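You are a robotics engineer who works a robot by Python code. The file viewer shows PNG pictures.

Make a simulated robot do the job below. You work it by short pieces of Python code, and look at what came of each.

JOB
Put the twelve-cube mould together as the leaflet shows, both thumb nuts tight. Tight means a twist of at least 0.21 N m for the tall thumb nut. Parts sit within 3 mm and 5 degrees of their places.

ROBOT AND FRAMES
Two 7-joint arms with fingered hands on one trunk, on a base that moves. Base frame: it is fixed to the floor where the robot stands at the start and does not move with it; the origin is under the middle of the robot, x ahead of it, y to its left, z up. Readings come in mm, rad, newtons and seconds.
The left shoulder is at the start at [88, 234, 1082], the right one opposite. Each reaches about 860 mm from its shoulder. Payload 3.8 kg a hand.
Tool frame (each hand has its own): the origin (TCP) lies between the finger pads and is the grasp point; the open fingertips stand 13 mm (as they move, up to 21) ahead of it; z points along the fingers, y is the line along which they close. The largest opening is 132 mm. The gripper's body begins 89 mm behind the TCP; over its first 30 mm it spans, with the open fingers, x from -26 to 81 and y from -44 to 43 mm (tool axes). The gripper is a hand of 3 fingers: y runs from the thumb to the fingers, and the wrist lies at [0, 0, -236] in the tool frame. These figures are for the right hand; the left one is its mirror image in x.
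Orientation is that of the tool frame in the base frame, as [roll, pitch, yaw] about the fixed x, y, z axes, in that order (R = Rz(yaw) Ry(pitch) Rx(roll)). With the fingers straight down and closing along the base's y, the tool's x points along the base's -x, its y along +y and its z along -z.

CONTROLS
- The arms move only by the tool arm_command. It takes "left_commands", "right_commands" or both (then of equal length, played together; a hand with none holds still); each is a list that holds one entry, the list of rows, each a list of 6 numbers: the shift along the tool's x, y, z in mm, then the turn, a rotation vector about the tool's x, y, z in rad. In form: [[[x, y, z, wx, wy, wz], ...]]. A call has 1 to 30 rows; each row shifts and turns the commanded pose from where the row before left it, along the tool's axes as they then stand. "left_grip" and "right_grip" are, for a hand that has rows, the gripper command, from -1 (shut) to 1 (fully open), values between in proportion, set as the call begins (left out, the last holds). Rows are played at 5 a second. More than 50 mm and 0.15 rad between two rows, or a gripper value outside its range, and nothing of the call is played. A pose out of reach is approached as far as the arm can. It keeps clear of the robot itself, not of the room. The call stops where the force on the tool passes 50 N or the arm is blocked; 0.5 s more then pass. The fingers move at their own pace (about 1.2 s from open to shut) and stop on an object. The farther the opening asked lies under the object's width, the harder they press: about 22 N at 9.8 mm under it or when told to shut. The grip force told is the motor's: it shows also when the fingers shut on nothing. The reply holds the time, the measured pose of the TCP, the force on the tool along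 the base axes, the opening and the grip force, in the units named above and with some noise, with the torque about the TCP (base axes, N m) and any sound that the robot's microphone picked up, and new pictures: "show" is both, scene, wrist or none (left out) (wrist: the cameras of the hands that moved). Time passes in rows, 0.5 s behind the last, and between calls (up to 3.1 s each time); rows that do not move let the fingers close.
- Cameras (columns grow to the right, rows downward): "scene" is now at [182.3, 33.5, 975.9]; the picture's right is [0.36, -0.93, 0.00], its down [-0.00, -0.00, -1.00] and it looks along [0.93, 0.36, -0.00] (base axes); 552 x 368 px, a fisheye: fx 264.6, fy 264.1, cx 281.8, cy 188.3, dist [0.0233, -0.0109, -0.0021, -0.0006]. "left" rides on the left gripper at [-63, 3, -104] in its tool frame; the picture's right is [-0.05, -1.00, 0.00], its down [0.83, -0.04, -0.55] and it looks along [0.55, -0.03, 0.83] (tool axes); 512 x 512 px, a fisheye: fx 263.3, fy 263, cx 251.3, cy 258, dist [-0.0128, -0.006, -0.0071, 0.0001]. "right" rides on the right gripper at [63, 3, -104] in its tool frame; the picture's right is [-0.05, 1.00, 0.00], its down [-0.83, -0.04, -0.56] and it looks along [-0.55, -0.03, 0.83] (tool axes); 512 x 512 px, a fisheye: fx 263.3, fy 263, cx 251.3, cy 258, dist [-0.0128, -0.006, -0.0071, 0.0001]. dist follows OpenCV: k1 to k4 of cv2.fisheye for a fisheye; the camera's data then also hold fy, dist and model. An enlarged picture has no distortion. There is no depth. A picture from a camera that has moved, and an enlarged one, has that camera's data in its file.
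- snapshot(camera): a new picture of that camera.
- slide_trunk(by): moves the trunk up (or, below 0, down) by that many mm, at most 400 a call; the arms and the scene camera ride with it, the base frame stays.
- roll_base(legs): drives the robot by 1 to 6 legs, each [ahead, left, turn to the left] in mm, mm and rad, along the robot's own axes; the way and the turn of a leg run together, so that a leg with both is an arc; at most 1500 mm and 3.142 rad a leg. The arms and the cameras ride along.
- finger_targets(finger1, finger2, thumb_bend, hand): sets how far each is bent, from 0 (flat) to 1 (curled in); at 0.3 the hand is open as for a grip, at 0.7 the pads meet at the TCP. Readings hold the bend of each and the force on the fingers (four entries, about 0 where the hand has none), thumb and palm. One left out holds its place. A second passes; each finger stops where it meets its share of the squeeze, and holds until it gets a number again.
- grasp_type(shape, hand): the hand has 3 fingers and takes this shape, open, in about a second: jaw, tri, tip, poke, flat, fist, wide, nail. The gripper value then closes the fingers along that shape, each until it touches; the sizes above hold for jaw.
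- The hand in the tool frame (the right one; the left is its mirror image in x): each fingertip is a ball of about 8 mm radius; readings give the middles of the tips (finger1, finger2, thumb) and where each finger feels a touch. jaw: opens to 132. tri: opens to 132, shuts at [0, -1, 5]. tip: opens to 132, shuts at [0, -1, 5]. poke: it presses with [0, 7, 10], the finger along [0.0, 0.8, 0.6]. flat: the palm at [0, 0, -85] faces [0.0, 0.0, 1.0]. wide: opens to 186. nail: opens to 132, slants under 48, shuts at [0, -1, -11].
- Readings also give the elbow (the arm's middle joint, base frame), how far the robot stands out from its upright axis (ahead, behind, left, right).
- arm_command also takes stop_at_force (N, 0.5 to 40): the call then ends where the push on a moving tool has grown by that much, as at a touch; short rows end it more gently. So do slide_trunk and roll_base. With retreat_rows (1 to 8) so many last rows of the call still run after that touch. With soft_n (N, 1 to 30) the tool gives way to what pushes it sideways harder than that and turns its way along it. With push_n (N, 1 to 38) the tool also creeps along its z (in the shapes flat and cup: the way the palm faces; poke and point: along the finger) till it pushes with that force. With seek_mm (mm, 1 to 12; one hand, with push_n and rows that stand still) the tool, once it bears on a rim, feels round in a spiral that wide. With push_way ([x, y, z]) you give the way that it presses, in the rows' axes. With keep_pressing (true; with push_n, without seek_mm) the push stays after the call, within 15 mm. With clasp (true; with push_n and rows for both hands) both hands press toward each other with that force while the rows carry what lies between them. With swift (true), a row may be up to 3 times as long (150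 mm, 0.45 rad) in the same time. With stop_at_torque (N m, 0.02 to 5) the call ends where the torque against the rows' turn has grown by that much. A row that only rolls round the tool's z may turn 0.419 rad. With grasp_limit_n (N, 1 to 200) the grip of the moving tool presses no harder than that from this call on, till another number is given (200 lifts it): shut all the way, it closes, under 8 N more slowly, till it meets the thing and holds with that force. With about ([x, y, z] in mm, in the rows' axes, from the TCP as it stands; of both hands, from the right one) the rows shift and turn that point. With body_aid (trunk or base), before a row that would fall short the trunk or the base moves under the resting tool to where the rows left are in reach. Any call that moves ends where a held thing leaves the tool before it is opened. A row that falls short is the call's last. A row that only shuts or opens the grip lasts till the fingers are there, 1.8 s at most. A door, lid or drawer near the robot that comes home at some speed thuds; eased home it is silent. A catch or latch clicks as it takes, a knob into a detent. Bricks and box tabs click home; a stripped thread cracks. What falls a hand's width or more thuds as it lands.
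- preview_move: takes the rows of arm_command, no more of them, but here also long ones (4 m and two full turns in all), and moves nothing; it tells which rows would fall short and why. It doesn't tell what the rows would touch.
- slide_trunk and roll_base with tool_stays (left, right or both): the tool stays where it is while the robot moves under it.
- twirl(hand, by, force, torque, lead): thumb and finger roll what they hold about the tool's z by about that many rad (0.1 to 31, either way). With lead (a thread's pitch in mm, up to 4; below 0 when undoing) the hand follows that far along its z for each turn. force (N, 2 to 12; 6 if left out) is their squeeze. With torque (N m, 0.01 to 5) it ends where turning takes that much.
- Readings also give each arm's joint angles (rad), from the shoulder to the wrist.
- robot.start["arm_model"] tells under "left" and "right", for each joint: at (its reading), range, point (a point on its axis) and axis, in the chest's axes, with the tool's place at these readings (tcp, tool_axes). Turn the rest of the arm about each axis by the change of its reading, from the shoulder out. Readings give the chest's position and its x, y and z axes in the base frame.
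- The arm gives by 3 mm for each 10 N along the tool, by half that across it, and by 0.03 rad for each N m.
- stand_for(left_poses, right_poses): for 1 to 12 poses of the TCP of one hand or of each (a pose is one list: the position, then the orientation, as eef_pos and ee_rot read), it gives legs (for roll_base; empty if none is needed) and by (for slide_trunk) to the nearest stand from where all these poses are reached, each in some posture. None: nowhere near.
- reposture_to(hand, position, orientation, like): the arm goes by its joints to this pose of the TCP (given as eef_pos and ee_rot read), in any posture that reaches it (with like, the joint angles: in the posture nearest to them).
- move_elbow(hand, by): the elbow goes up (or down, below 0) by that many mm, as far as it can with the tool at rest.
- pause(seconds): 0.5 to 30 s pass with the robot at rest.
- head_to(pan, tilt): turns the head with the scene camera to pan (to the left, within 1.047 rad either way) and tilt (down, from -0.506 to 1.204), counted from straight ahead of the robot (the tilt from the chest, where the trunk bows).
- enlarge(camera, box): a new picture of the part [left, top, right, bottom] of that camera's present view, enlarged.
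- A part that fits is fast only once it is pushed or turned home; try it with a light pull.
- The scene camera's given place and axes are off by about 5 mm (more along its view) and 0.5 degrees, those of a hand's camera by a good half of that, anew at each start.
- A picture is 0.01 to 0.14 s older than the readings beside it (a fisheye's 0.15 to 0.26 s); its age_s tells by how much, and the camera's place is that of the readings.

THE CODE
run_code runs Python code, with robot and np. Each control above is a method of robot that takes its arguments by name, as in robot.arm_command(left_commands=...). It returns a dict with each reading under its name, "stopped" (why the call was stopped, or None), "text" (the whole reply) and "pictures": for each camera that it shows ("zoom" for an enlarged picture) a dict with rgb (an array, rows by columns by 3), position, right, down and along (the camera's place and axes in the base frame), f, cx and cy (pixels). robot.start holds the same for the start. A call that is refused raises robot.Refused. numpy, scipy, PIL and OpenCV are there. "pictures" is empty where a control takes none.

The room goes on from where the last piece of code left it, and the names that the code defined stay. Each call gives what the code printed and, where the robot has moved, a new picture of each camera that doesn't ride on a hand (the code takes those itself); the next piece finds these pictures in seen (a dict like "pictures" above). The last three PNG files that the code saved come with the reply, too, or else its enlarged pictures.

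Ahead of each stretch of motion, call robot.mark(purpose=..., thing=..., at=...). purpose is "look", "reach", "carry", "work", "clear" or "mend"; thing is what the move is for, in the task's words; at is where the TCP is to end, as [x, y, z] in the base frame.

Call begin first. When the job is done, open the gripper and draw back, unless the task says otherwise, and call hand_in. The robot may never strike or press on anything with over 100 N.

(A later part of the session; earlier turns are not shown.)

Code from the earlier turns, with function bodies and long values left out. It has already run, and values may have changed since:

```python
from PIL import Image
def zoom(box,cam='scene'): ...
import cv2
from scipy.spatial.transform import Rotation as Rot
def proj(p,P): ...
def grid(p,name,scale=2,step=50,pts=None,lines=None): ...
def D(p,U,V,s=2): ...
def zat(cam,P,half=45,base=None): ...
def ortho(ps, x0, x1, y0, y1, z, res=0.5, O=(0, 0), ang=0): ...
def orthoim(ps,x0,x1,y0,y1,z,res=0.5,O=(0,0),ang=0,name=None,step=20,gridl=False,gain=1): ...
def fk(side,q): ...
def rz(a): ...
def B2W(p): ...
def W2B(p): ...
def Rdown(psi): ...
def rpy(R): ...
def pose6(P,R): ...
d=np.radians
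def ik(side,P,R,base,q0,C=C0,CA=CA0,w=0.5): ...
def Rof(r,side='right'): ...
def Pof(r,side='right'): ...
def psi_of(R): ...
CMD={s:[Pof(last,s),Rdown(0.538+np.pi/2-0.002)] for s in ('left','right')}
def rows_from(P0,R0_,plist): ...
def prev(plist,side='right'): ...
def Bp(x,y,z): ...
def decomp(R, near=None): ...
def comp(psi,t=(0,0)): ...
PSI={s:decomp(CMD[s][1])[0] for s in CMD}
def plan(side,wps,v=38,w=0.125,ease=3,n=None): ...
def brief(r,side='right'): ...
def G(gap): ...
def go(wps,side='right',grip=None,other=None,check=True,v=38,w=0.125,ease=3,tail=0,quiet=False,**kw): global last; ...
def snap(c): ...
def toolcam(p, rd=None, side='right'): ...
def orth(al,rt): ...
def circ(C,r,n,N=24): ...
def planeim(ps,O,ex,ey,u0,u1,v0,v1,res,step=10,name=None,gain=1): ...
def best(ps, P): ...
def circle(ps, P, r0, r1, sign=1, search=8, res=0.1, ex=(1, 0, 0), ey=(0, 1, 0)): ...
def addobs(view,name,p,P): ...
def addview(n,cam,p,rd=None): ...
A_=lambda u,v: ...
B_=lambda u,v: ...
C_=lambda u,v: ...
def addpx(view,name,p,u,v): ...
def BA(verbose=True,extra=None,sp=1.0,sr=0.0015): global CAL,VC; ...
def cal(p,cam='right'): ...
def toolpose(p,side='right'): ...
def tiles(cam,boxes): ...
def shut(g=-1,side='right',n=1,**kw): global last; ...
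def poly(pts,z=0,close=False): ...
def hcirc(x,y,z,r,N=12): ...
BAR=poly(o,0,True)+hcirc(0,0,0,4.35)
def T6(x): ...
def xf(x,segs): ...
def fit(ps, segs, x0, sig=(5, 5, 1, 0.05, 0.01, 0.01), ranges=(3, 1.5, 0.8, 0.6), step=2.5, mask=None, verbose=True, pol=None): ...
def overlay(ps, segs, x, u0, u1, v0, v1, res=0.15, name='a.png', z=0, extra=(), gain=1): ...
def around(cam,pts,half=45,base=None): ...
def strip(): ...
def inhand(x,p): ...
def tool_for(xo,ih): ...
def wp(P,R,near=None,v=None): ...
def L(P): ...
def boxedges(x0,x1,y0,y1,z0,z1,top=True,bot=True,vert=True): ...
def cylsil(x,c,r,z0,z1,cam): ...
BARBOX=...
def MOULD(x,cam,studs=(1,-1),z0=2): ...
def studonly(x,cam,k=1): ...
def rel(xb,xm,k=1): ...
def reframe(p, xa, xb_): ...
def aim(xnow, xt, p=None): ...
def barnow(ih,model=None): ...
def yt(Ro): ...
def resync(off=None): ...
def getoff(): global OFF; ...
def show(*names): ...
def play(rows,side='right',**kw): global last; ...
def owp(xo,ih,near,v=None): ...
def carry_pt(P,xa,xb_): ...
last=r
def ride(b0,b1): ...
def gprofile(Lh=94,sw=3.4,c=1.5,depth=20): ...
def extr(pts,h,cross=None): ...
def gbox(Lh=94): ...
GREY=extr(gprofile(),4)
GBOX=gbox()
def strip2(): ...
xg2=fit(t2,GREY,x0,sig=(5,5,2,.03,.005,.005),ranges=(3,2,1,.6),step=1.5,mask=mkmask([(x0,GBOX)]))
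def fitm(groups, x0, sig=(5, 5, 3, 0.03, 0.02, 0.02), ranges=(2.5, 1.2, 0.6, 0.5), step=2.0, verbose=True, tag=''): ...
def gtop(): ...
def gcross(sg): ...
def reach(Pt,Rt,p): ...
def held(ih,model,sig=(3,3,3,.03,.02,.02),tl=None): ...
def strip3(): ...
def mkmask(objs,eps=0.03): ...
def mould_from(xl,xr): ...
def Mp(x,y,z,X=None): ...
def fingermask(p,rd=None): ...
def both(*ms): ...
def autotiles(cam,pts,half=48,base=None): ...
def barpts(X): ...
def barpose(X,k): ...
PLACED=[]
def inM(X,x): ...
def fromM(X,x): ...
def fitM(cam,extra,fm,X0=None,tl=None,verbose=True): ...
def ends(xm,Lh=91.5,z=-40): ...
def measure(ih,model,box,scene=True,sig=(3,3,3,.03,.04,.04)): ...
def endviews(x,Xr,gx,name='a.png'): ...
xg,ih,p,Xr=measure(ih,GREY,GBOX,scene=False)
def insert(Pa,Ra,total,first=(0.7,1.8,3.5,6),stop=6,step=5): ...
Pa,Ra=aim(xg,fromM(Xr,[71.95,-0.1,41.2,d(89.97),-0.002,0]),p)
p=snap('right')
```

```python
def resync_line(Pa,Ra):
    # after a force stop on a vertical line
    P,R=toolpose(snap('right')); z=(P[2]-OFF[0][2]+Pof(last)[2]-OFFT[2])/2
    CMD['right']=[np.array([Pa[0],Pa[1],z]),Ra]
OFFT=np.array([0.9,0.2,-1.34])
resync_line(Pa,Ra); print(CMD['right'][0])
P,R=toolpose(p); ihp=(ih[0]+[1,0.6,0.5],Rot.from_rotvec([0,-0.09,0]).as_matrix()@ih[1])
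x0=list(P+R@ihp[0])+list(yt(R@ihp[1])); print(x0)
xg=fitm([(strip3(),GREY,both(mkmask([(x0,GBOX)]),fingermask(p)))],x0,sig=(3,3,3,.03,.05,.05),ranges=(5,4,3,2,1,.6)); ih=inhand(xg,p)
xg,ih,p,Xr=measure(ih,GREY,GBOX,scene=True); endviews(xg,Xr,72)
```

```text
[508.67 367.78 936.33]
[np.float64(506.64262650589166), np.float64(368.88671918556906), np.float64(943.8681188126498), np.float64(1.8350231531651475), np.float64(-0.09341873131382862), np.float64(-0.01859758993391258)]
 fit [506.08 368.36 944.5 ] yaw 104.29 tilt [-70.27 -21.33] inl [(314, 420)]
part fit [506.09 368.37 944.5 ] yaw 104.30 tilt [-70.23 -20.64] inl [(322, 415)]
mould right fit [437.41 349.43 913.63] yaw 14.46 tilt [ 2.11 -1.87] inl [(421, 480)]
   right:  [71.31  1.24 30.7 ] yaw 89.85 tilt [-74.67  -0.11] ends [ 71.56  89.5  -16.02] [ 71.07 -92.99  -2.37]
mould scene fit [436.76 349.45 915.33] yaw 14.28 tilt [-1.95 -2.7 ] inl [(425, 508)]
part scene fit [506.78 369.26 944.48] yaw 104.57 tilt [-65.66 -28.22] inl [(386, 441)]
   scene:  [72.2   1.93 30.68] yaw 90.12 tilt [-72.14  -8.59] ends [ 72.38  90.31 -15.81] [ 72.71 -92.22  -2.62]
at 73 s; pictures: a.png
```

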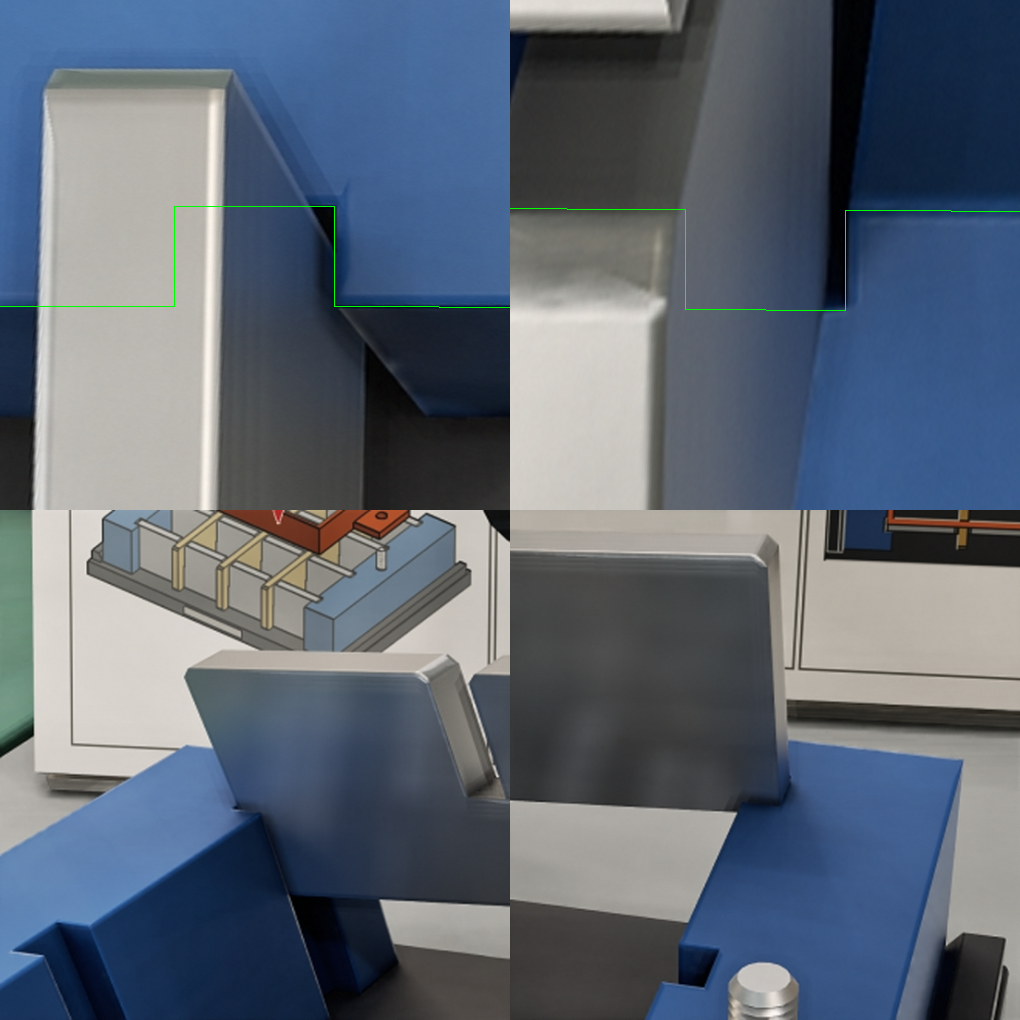

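```python
Pa,Ra=aim(xg,fromM(Xr,[71.9,-0.1,35,d(89.98),0.0,0]),p)
r=go([wp(Pa,Ra)],v=3,w=0.022,ease=1)
xg,ih,p,Xr=measure(ih,GREY,GBOX,scene=False)
```

```text
rows 5
right t 74.2 stop None P [511.6 366.9 939.4] dP [ 2.2  -0.35 -1.27] psi 14.95 tilt [ 25.24 209.8 ] F [0.0, 0.5, -4.3] T [0.01, -0.05, -0.03] gap 1.8 gf 21.9
   ff [7.8, 8.2, 0.1, 0.0, 36.0, 0.0] tips [[12.2, 6.2, 3.9], [-12.4, 6.1, 4.8], [-0.5, -5.2, 1.9]] q [1.62, 0.377, -1.218, 1.157, 1.686, -1.545, 1.37] trunk [-476.0, 5.0]
   > right_touch: [[10.5, 0.0, 5.9], [-11.3, 1.4, 4.5], [0.8, -6.7, 2.0]]
   > right joints allow a turn about the tool's z of: [1.571, -4.363]
part fit [507.32 365.2  948.61] yaw 104.31 tilt [45.85  2.81] inl [(321, 415)]
mould right fit [437.3  349.7  914.61] yaw 14.37 tilt [ 1.41 -2.68] inl [(406, 484)]
   right:  [71.78 -2.34 33.79] yaw 89.93 tilt [44.4  -5.71] ends [72.1  90.85 -2.1 ] [ 71.91 -91.97 -10.23]
at 74 s; pictures: scene, 507_zoom.png, 508_zoom.png, 509_zoom.png
```

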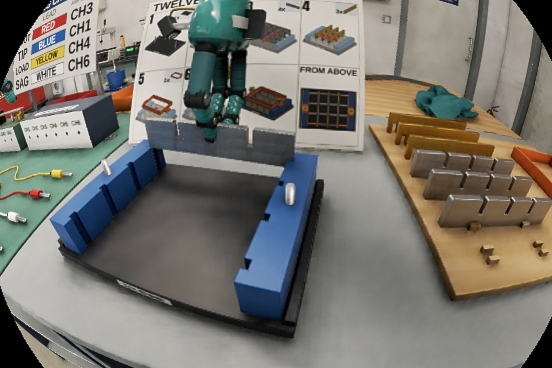

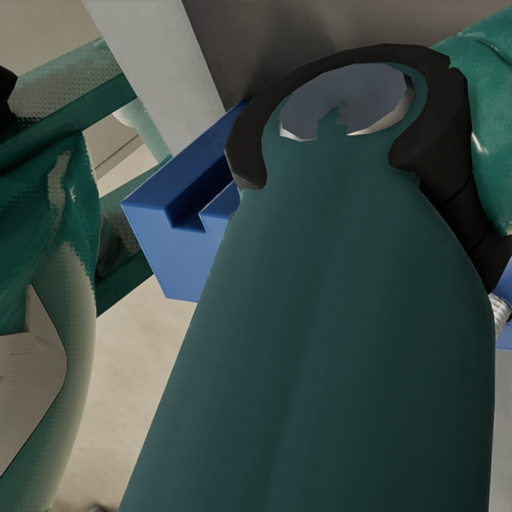

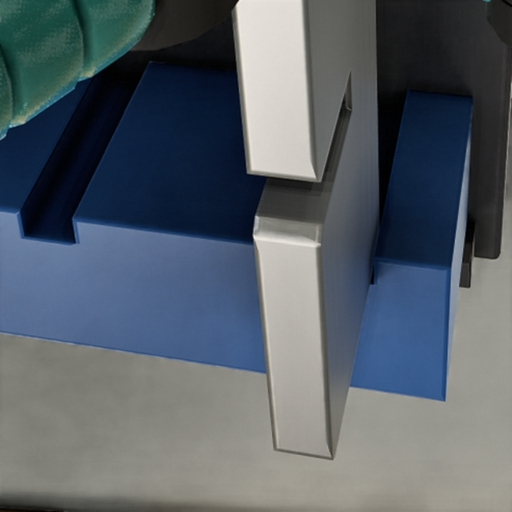

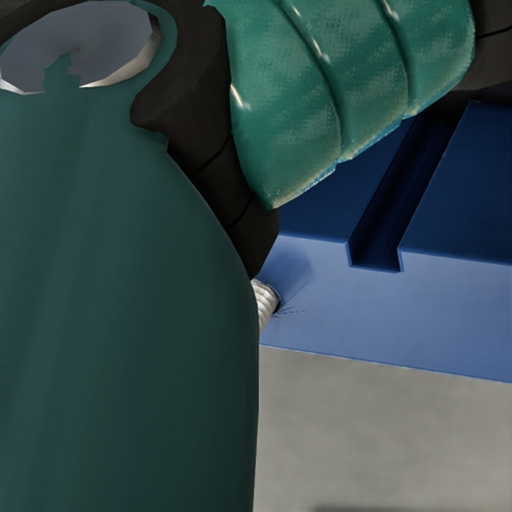

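```python
Pm,Rm=aim(xg,fromM(Xr,[71.9,-1.1,32,d(89.98),0.022,0]),p)
Pa,Ra=aim(xg,fromM(Xr,[72,-0.1,29.5,d(89.98),0.0,0]),p)
getoff(); OFFT=Pof(last)-CMD['right'][0]
r=play(rows_from(*CMD['right'],[(Pm,Rm),(Pa,Ra)]+[(Pa-[0,0,z],Ra) for z in (3.5,8,13,18,23,27,30,32)]),stop_at_force=7)
if r['stopped']: resync_line(Pa,Ra)
ihp=ih
xg,ih,p,Xr=measure(ih,GREY,GBOX,scene=False); grid(p,'a.png')
```

```text
right t 76.5 stop None P [510.7 369.4 904.6] dP [1.58 0.29 0.3 ] psi 14.71 tilt [-15.62 202.17] F [1.5, -0.1, -1.2] T [-0.03, -0.04, 0.03] gap 0.7 gf 21.7
   ff [8.4, 9.0, 0.0, 0.1, 36.9, 0.0] tips [[12.2, 6.2, 3.9], [-12.4, 6.1, 4.8], [-0.5, -5.2, 1.9]] q [1.588, 0.316, -1.251, 1.075, 1.653, -1.536, 1.339] trunk [-476.0, 5.0]
   > right_touch: [[11.1, 0.7, 5.4], [-11.0, 0.8, 5.3], [0.4, -6.4, 2.5]]
   > right joints allow a turn about the tool's z of: [1.745, -4.189]
part fit [505.59 367.69 913.08] yaw 104.33 tilt [ 4.   -8.77] inl [(292, 406)]
mould right fit [435.97 349.41 913.46] yaw 14.43 tilt [ 0.14 -3.35] inl [(400, 534)]
   right:  [71.98  0.35 -0.61] yaw 89.90 tilt [ 2.38 -6.21] ends [ 72.4   91.94 -40.4 ] [ 72.07 -91.06 -40.83]
at 76 s; pictures: scene, a.png
```

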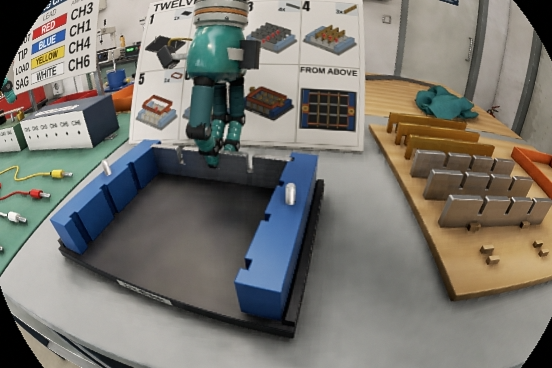

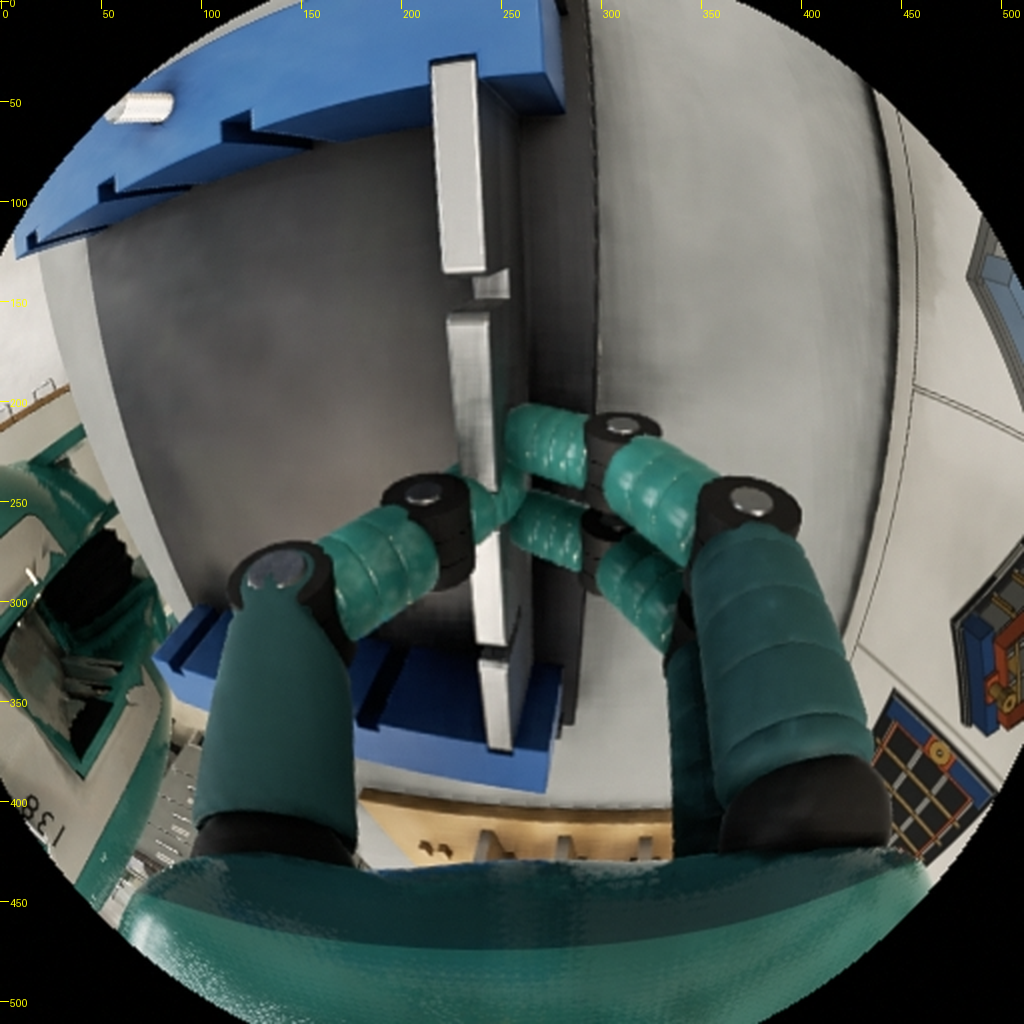

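```python
robot.mark(purpose='clear',thing='first grey plate',at=L(CMD['right'][0]+[0,0,45]))
shut(G(26))
p=snap('right'); grid(p,'a.png')
Xr,_=fitM('right',[(xg,GBOX)],fingermask(p)); x=fitm([(strip3(),GREY,both(mkmask([(xg,GBOX),(barpose(Xr,1),BARBOX),(barpose(Xr,-1),BARBOX)]),fingermask(p)))],xg); print(inM(Xr,x))
P,R=toolpose(p)
planeim([reframe(cal(p),list(P)+[0,0,0],[0,0,0,0,0,0])],R@[21,0,0],R[:,1],R[:,2],-70,70,-70,20,0.14,name='b.png')
```

```text
right t 78.9 stop None P [510.8 369.5 902.4] dP [ 1.68  0.39 -1.9 ] psi 14.65 tilt [-17.33 201.69] F [0.0, -0.2, 0.1] T [0.0, -0.01, -0.01] gap 25.1 gf 0.0
   ff [0.1, 0.1, 0.0, 0.0, 0.0, 0.1] tips [[12.5, 21.9, 5.5], [-12.0, 21.2, 4.9], [-0.2, -22.0, 4.5]] q [1.585, 0.312, -1.251, 1.066, 1.651, -1.534, 1.332] trunk [-476.0, 5.0]
   > right joints allow a turn about the tool's z of: [1.745, -4.189]
mould right fit [436.15 348.86 913.91] yaw 14.39 tilt [ 0.11 -1.78] inl [(350, 493)]
 fit [505.86 366.64 913.55] yaw 104.21 tilt [-0.97  9.71] inl [(340, 457)]
[71.94 -0.1  -0.48  1.57  0.    0.01]
at 79 s; pictures: scene, a.png, b.png
```

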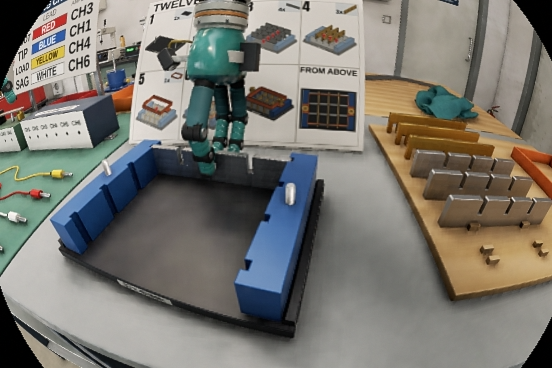

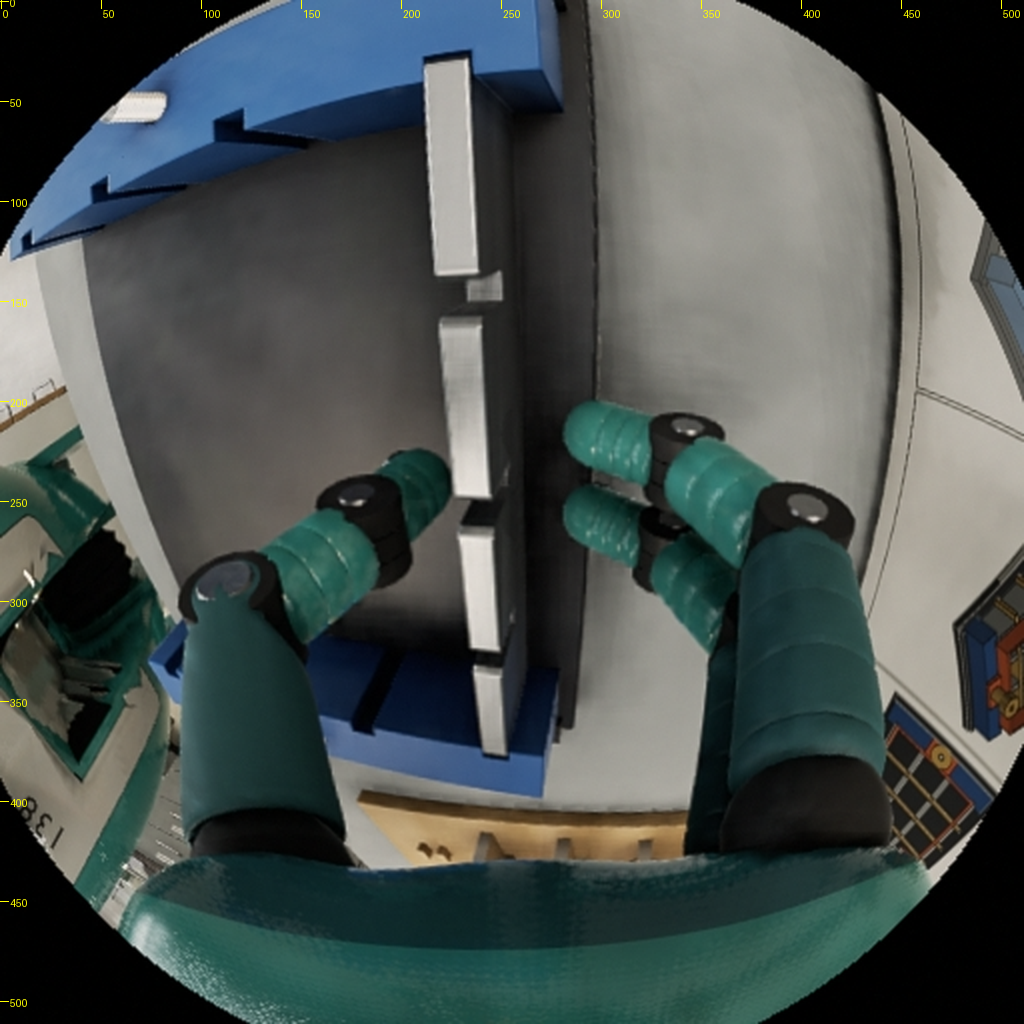

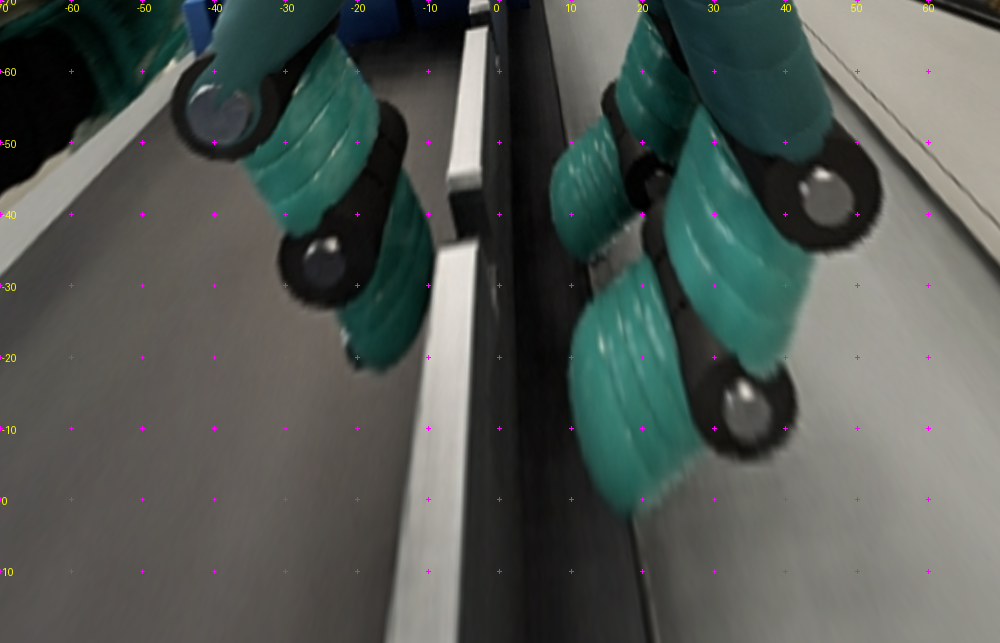

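```python
PLACED.append((np.array([72,0,0,d(90),0,0]),GBOX)); XM=np.array([436.8,349.3,913.5,d(14.42),0,0]); PHI=XM[3]
GX=[np.r_[xg2[:2]+(i-1)*50*np.array([np.cos(d(24.2)),np.sin(d(24.2))]),911.5,d(114.2),0,0] for i in range(4)]
def to_tray(xo,psi,gap,hz=24,up=36,lift_tilt=None):
    P0=CMD['right'][0]; ps=PSI['right']; T=np.array(xo[:3])+[0,0,hz]
    mid1=Mp(np.clip(inM(XM,np.r_[P0,0,0,0])[0],-60,40),-130,50)
    mid2=(mid1*.25+T*.75); mid2[2]=958
    return go([(P0+[0,0,up],ps,None,20),(mid1,ps+(psi-ps)*.35,(0,0)),(mid2,psi-(psi-ps)*.1),(T,psi,None,22)],v=40,ease=2.5,grip=G(gap))
robot.mark(purpose='reach',thing='second grey plate',at=L(GX[1][:3]-[0,0,22]))
r=to_tray(GX[1],d(24.2),21)
def seeplate(x0,model,box):
    p=snap('right'); x=fitm([(strip3(),model,both(mkmask([(x0,box)]),fingermask(p)))],x0,sig=(4,4,3,.02,.004,.004),ranges=(4,2.5,1.2,.6,.5),tag='tray'); print('   in hand',inhand(x,p)[0]); return x,p
xg,p=seeplate(GX[1],GREY,GBOX); grid(p,'a.png'); overlay(strip3(),GREY,xg,-100,100,-15,15,name='b.png')
```

```text
rows 16
right t 83.0 stop None P [584.5  19.3 933.4] dP [ 1.41 -1.04 -2.1 ] psi 23.90 tilt [4.81 1.48] F [0.3, 0.0, 0.0] T [0.03, 0.0, -0.01] gap 20.1 gf 0.0
   ff [0.0, 0.0, 0.1, 0.0, 0.0, 0.1] tips [[12.1, 17.9, 5.5], [-11.6, 18.0, 5.1], [0.2, -20.8, 4.3]] q [1.312, 1.463, -1.208, 2.194, 1.592, -1.393, 1.152] trunk [-476.0, 5.0]
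   > right joints allow a turn about the tool's z of: [1.745, -4.014]
tray fit [584.15  20.25 910.62] yaw 114.31 tilt [0.83 0.53] inl [(233, 336)]
   in hand [-0.52  0.02 23.95]
at 83 s; pictures: scene, a.png, b.png
```

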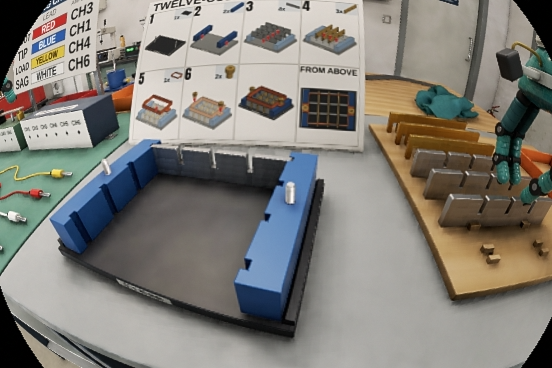

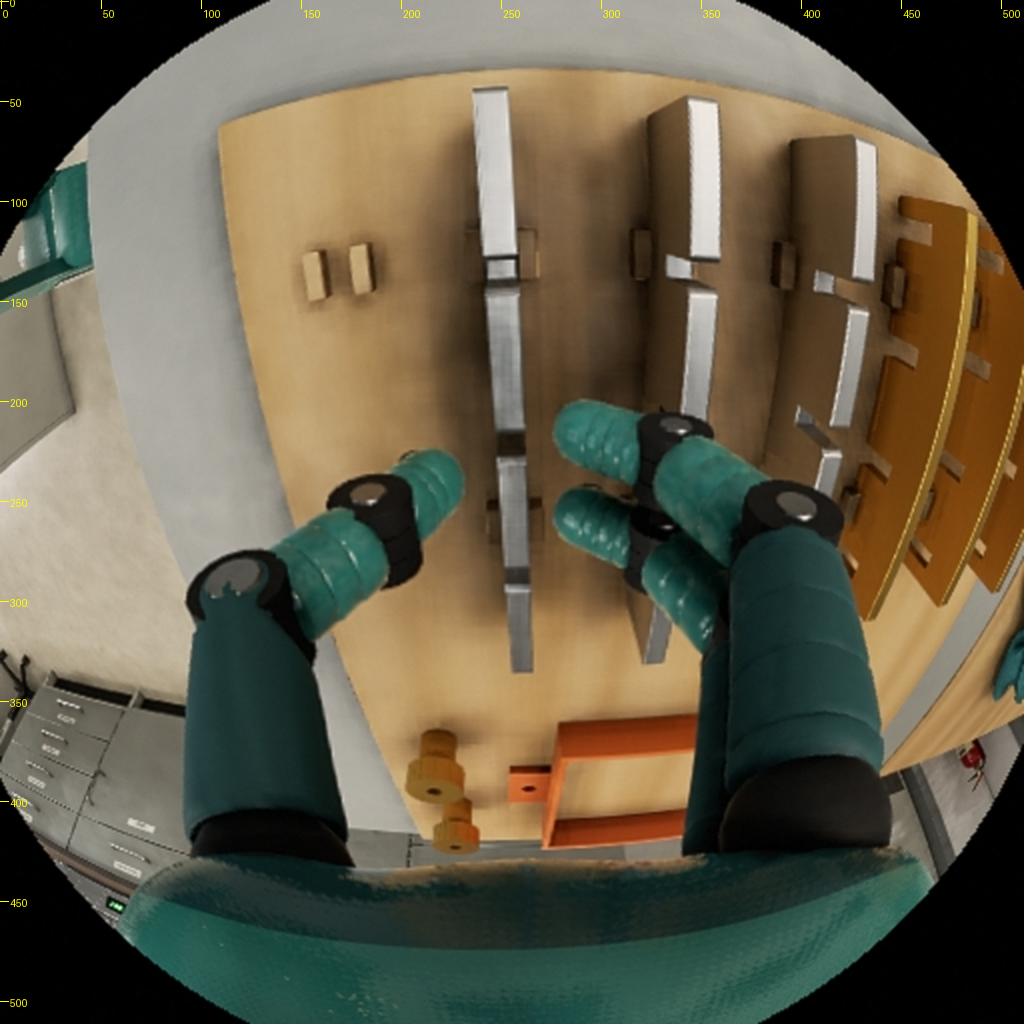

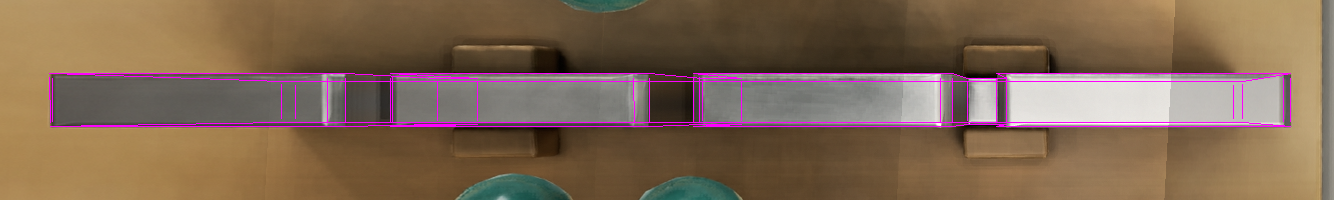

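```python
def pick(xg,p,depth,dx=0,dy=0):
    t,R=T6(np.r_[xg[:4],0,0]); Pa,Ra=reach(t+R@[dx,dy,-depth],Rdown(xg[3]-d(90)),p)
    r=go([wp(Pa+[0,0,depth+8],Ra,v=14),wp(Pa,Ra,v=14)],ease=1.5)
    assert r and r['stopped'] is None and abs(r['right_ft_force'][2])<3
    shut()
pick(xg,p,22.5)
p=snap('right'); grid(p,'a.png')
xg=fitm([(strip3(),GREY,both(mkmask([(xg,GBOX)]),fingermask(p)))],xg,sig=(3,3,3,.02,.03,.03),ranges=(4,2.5,1.2,.6,.5)); ih=inhand(xg,p); print(ih)
```

```text
rows 5
right t 84.4 stop None P [584.9  19.7 886.7] dP [ 1.7  -0.31 -2.35] psi 24.53 tilt [-3.39 -2.2 ] F [0.5, -0.4, 1.2] T [-0.03, -0.02, 0.0] gap 20.2 gf 0.0
   ff [0.2, 0.1, 0.1, 0.1, 0.8, 0.1] tips [[12.1, 17.9, 5.5], [-11.6, 18.0, 5.1], [0.2, -20.8, 4.3]] q [1.232, 1.405, -1.255, 2.169, 1.471, -1.333, 1.166] trunk [-476.0, 5.0]
   > right_touch: [-, -, [2.0, -21.6, 15.7]]
   > right joints allow a turn about the tool's z of: [1.745, -4.189]
right t 85.6 stop None P [585.1  19.5 886.3] dP [ 1.9  -0.51 -2.75] psi 24.53 tilt [-3.39 -2.2 ] F [-0.5, -0.1, -0.4] T [-0.02, 0.0, 0.03] gap 3.8 gf 22.1
   ff [9.6, 9.7, 0.1, 0.1, 19.3, 0.1] tips [[11.5, 11.0, 4.8], [-11.9, 10.5, 5.4], [0.5, -7.5, 3.5]] q [1.232, 1.405, -1.255, 2.169, 1.471, -1.333, 1.166] trunk [-476.0, 5.0]
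   > right_touch: [[11.9, 6.8, 4.7], [-11.0, 5.1, 5.1], [0.5, -3.5, 4.5]]
   > right joints allow a turn about the tool's z of: [1.745, -4.189]
 fit [586.33  19.75 909.49] yaw 114.18 tilt [-0.24  2.92] inl [(263, 314)]
(array([ -1.76,   0.78, -22.94]), array([[ 1.,  0., -0.],
       [ 0., -1.,  0.],
       [-0., -0., -1.]]))
at 86 s; pictures: scene, a.png
```

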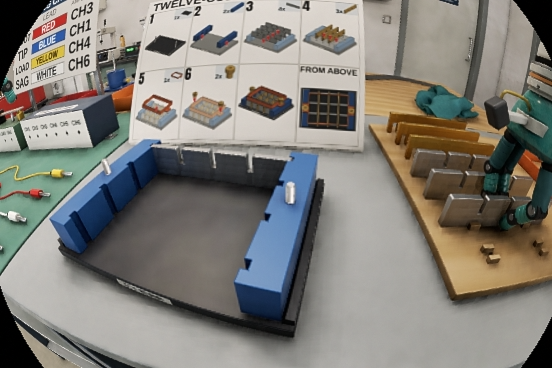

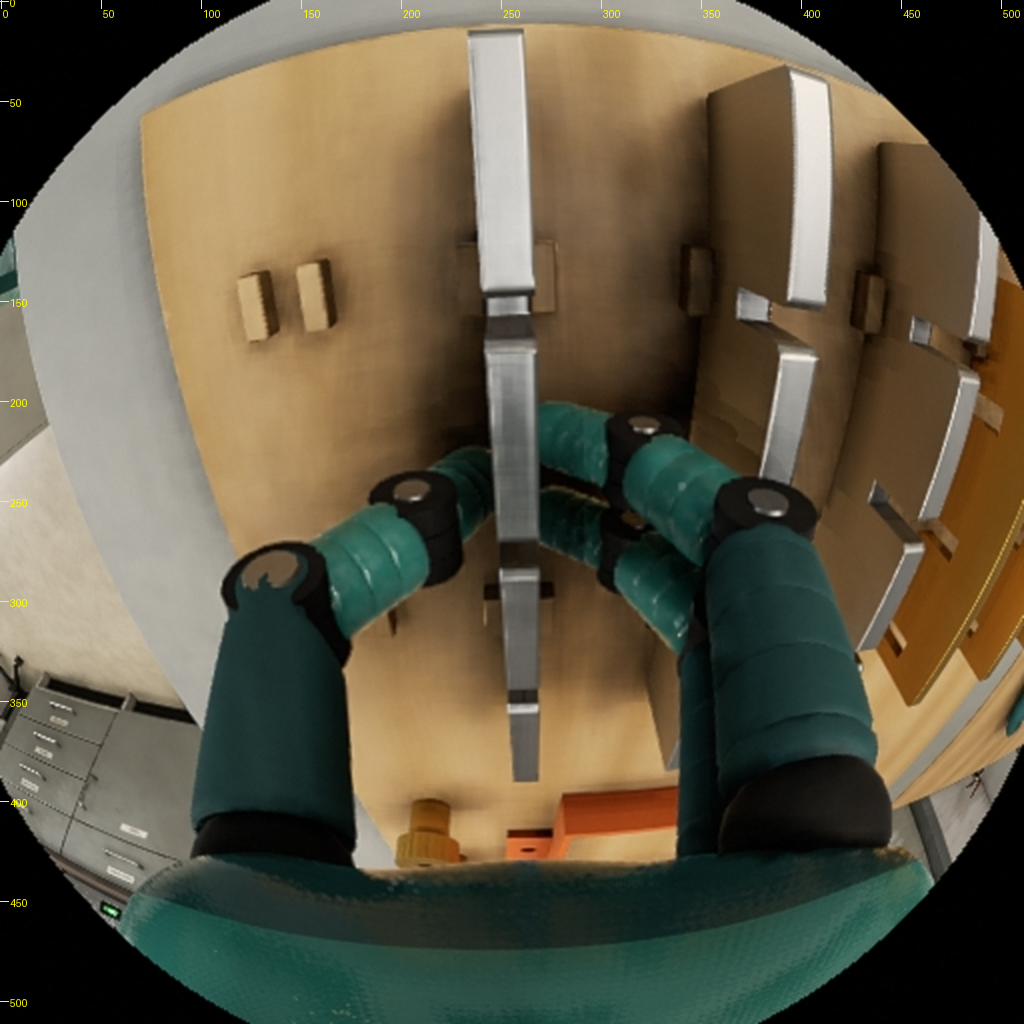

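```python
def carry_plate(ih,gx,hover=8,off=(0.6,-0.2,-1.5),dpsi=0.0):
    P0=CMD['right'][0]; ps=PSI['right']
    Pt,Rt=tool_for(fromM(XM,[gx,0,40+hover,d(90)]),ih); Pt=Pt-np.array(off); w=wp(Pt,Rt); zt=XM[2]+32+40+ih[0][2]
    m1=Mp(gx*.8,-170,0); m1[2]=zt+2; m2=Mp(gx,-35,0); m2[2]=zt
    up=P0+[0,0,20]; a=P0*.9+m1*.1; a[2]=zt-12
    return go([(up,ps,None,13),(a,ps,None,22),(m1,ps+(w[1]-ps)*.6,w[2]),(m2,w[1]+dpsi,w[2]),(Pt+[0,0,13],w[1]+dpsi,w[2],20),(Pt,w[1]+dpsi,w[2],8)],v=38,ease=2)
robot.mark(purpose='carry',thing='second grey plate into its grooves',at=L(Mp(24,0,-22)))
r=carry_plate(ih,24)
xg,ih,p,Xr=measure(ih,GREY,GBOX,scene=True,sig=(3,3,3,.03,.06,.06)); print(ih[0]); grid(p,'a.png')
tz=around('right',[T6(xg)[0]+T6(xg)[1]@[46,0,-10]],40); grid(tz[0],'b.png',lines=xf(xg,GREY))
```

```text
rows 18
right t 89.7 stop None P [460.7 357.8 938.4] dP [ 2.43  0.88 -1.65] psi 14.74 tilt [-1.83 -0.9 ] F [-0.3, 0.6, -3.8] T [-0.02, -0.01, 0.01] gap 3.8 gf 21.8
   ff [10.0, 10.0, 0.0, 0.1, 19.7, 0.0] tips [[11.5, 11.0, 4.8], [-11.9, 10.5, 5.4], [0.3, -8.0, 2.9]] q [1.674, 0.363, -1.293, 1.447, 1.543, -1.546, 1.696] trunk [-476.0, 5.0]
   > right_touch: [[11.2, 6.0, 4.7], [-11.2, 6.0, 4.9], [-0.4, -1.7, 3.8]]
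   > right joints allow a turn about the tool's z of: [1.222, -4.538]
part fit [463.06 356.64 961.39] yaw 104.67 tilt [-14.49  80.82] inl [(225, 310)]
mould right fit [435.3  348.93 912.06] yaw 14.40 tilt [-0.16 -4.44] inl [(335, 403)]
   right:  [29.02  0.5  49.21] yaw 90.27 tilt [ 7.31 86.04] ends [25.18 92.29 10.06] [ 25.98 -90.7    8.65]
mould scene fit [436.54 349.34 915.06] yaw 14.19 tilt [ 0.67 -2.66] inl [(454, 486)]
part scene fit [462.32 357.38 961.37] yaw 104.96 tilt [-8.5  48.85] inl [(347, 417)]
   scene:  [28.49  1.41 49.19] yaw 90.56 tilt [ 5.18 53.66] ends [25.47 93.11  9.77] [ 27.22 -89.88   8.73]
[ -1.88   2.77 -23.21]
at 90 s; pictures: scene, a.png, b.png
```

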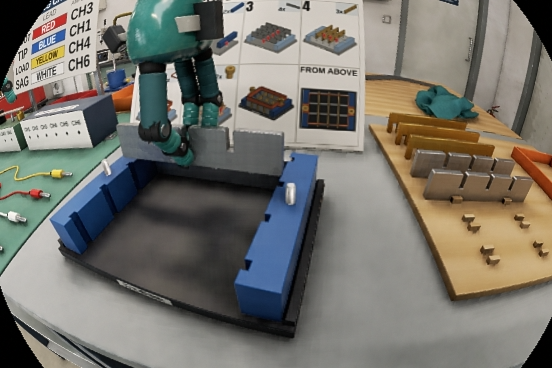

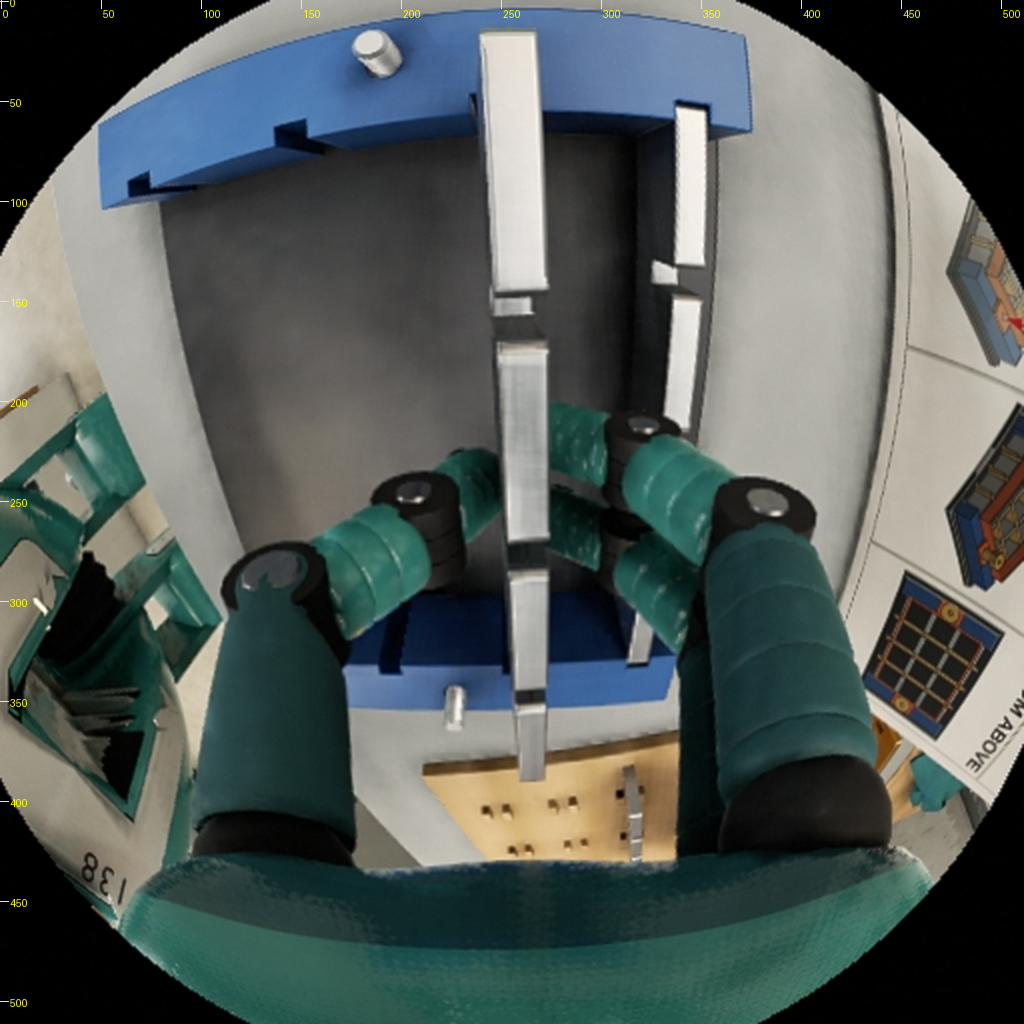

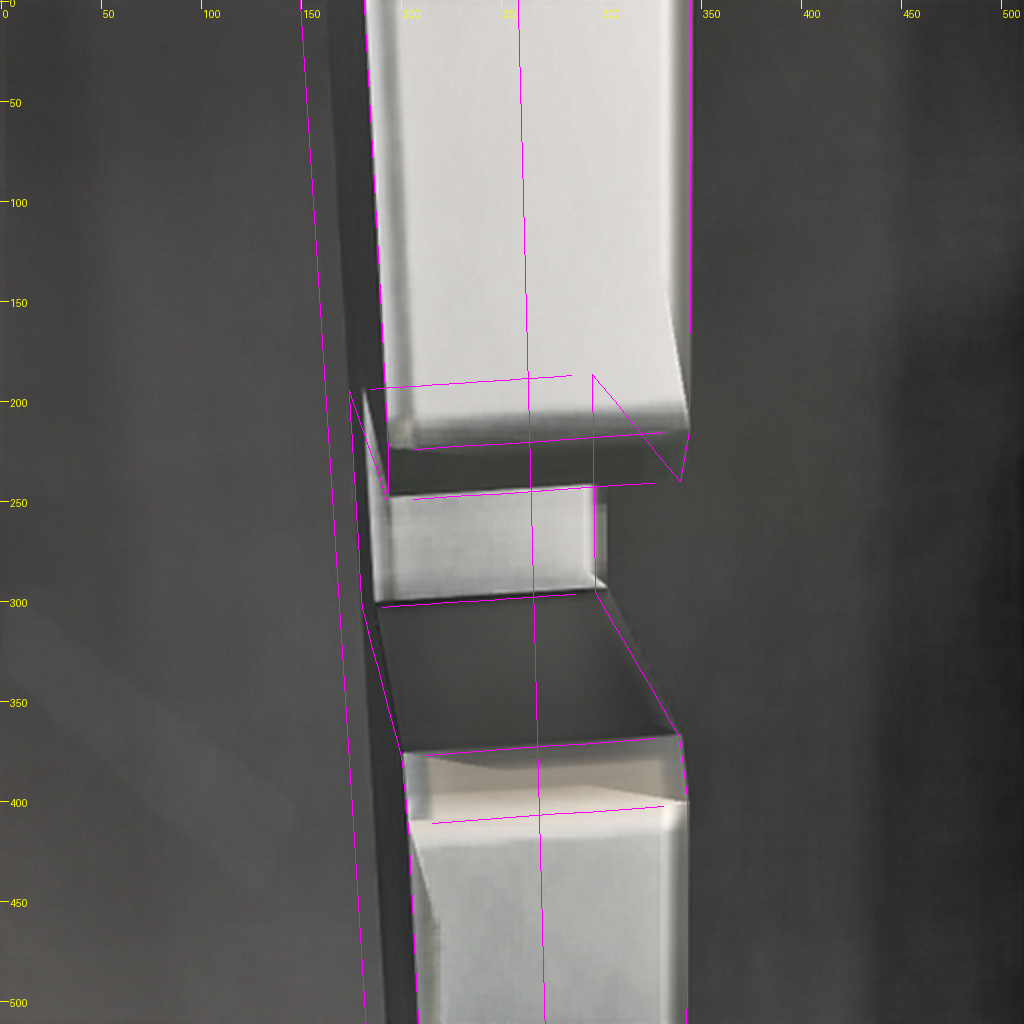

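```python
ts=autotiles('scene',[Mp(24,s,30,Xr) for s in (-70,70,0,-90,90)],40)
Xs,_=fitM('scene',[(xg,GBOX)],fingermask(p)); ts=[reframe(q,Xs,Xr) for q in ts]
xs=fromM(Xr,[28.5,1.2,49.2,d(90.4),0.006,0.055]); t,R=T6(xs)
planeim(ts,t+R@[0,4,0],-R[:,0],-R[:,2],-100,100,-6,46,0.13,name='a.png',step=5)
tg=strip3(); t,R=T6(xg)
i1=planeim(tg,t,R[:,0],-R[:,1],-100,0,-10,10,.07,name='',step=5); i2=planeim(tg,t,R[:,0],-R[:,1],0,100,-10,10,.07,name='',step=5)
tp=autotiles('right',[Mp(72,s,0,Xr) for s in (90,46,0,-90)],40)
i3=planeim(tp,Mp(72,0,0,Xr),T6(Xr)[1][:,1],T6(Xr)[1][:,0],-100,0,-10,10,.07,name='',step=5); i4=planeim(tp,Mp(72,0,0,Xr),T6(Xr)[1][:,1],T6(Xr)[1][:,0],0,100,-10,10,.07,name='',step=5)
Image.fromarray(np.vstack([np.array(i) for i in (i1,i2,i3,i4)])).save('b.png')
LB=[[215,295,300,380],[275,295,360,380],[225,345,325,445]]
tl=tiles('left',LB); grid(tl[1],'c.png',lines=xf(xs,GREY))
```

```text
mould scene fit [436.54 349.35 915.06] yaw 14.19 tilt [ 0.69 -2.65] inl [(453, 486)]
at 90 s; pictures: a.png, b.png, c.png
```

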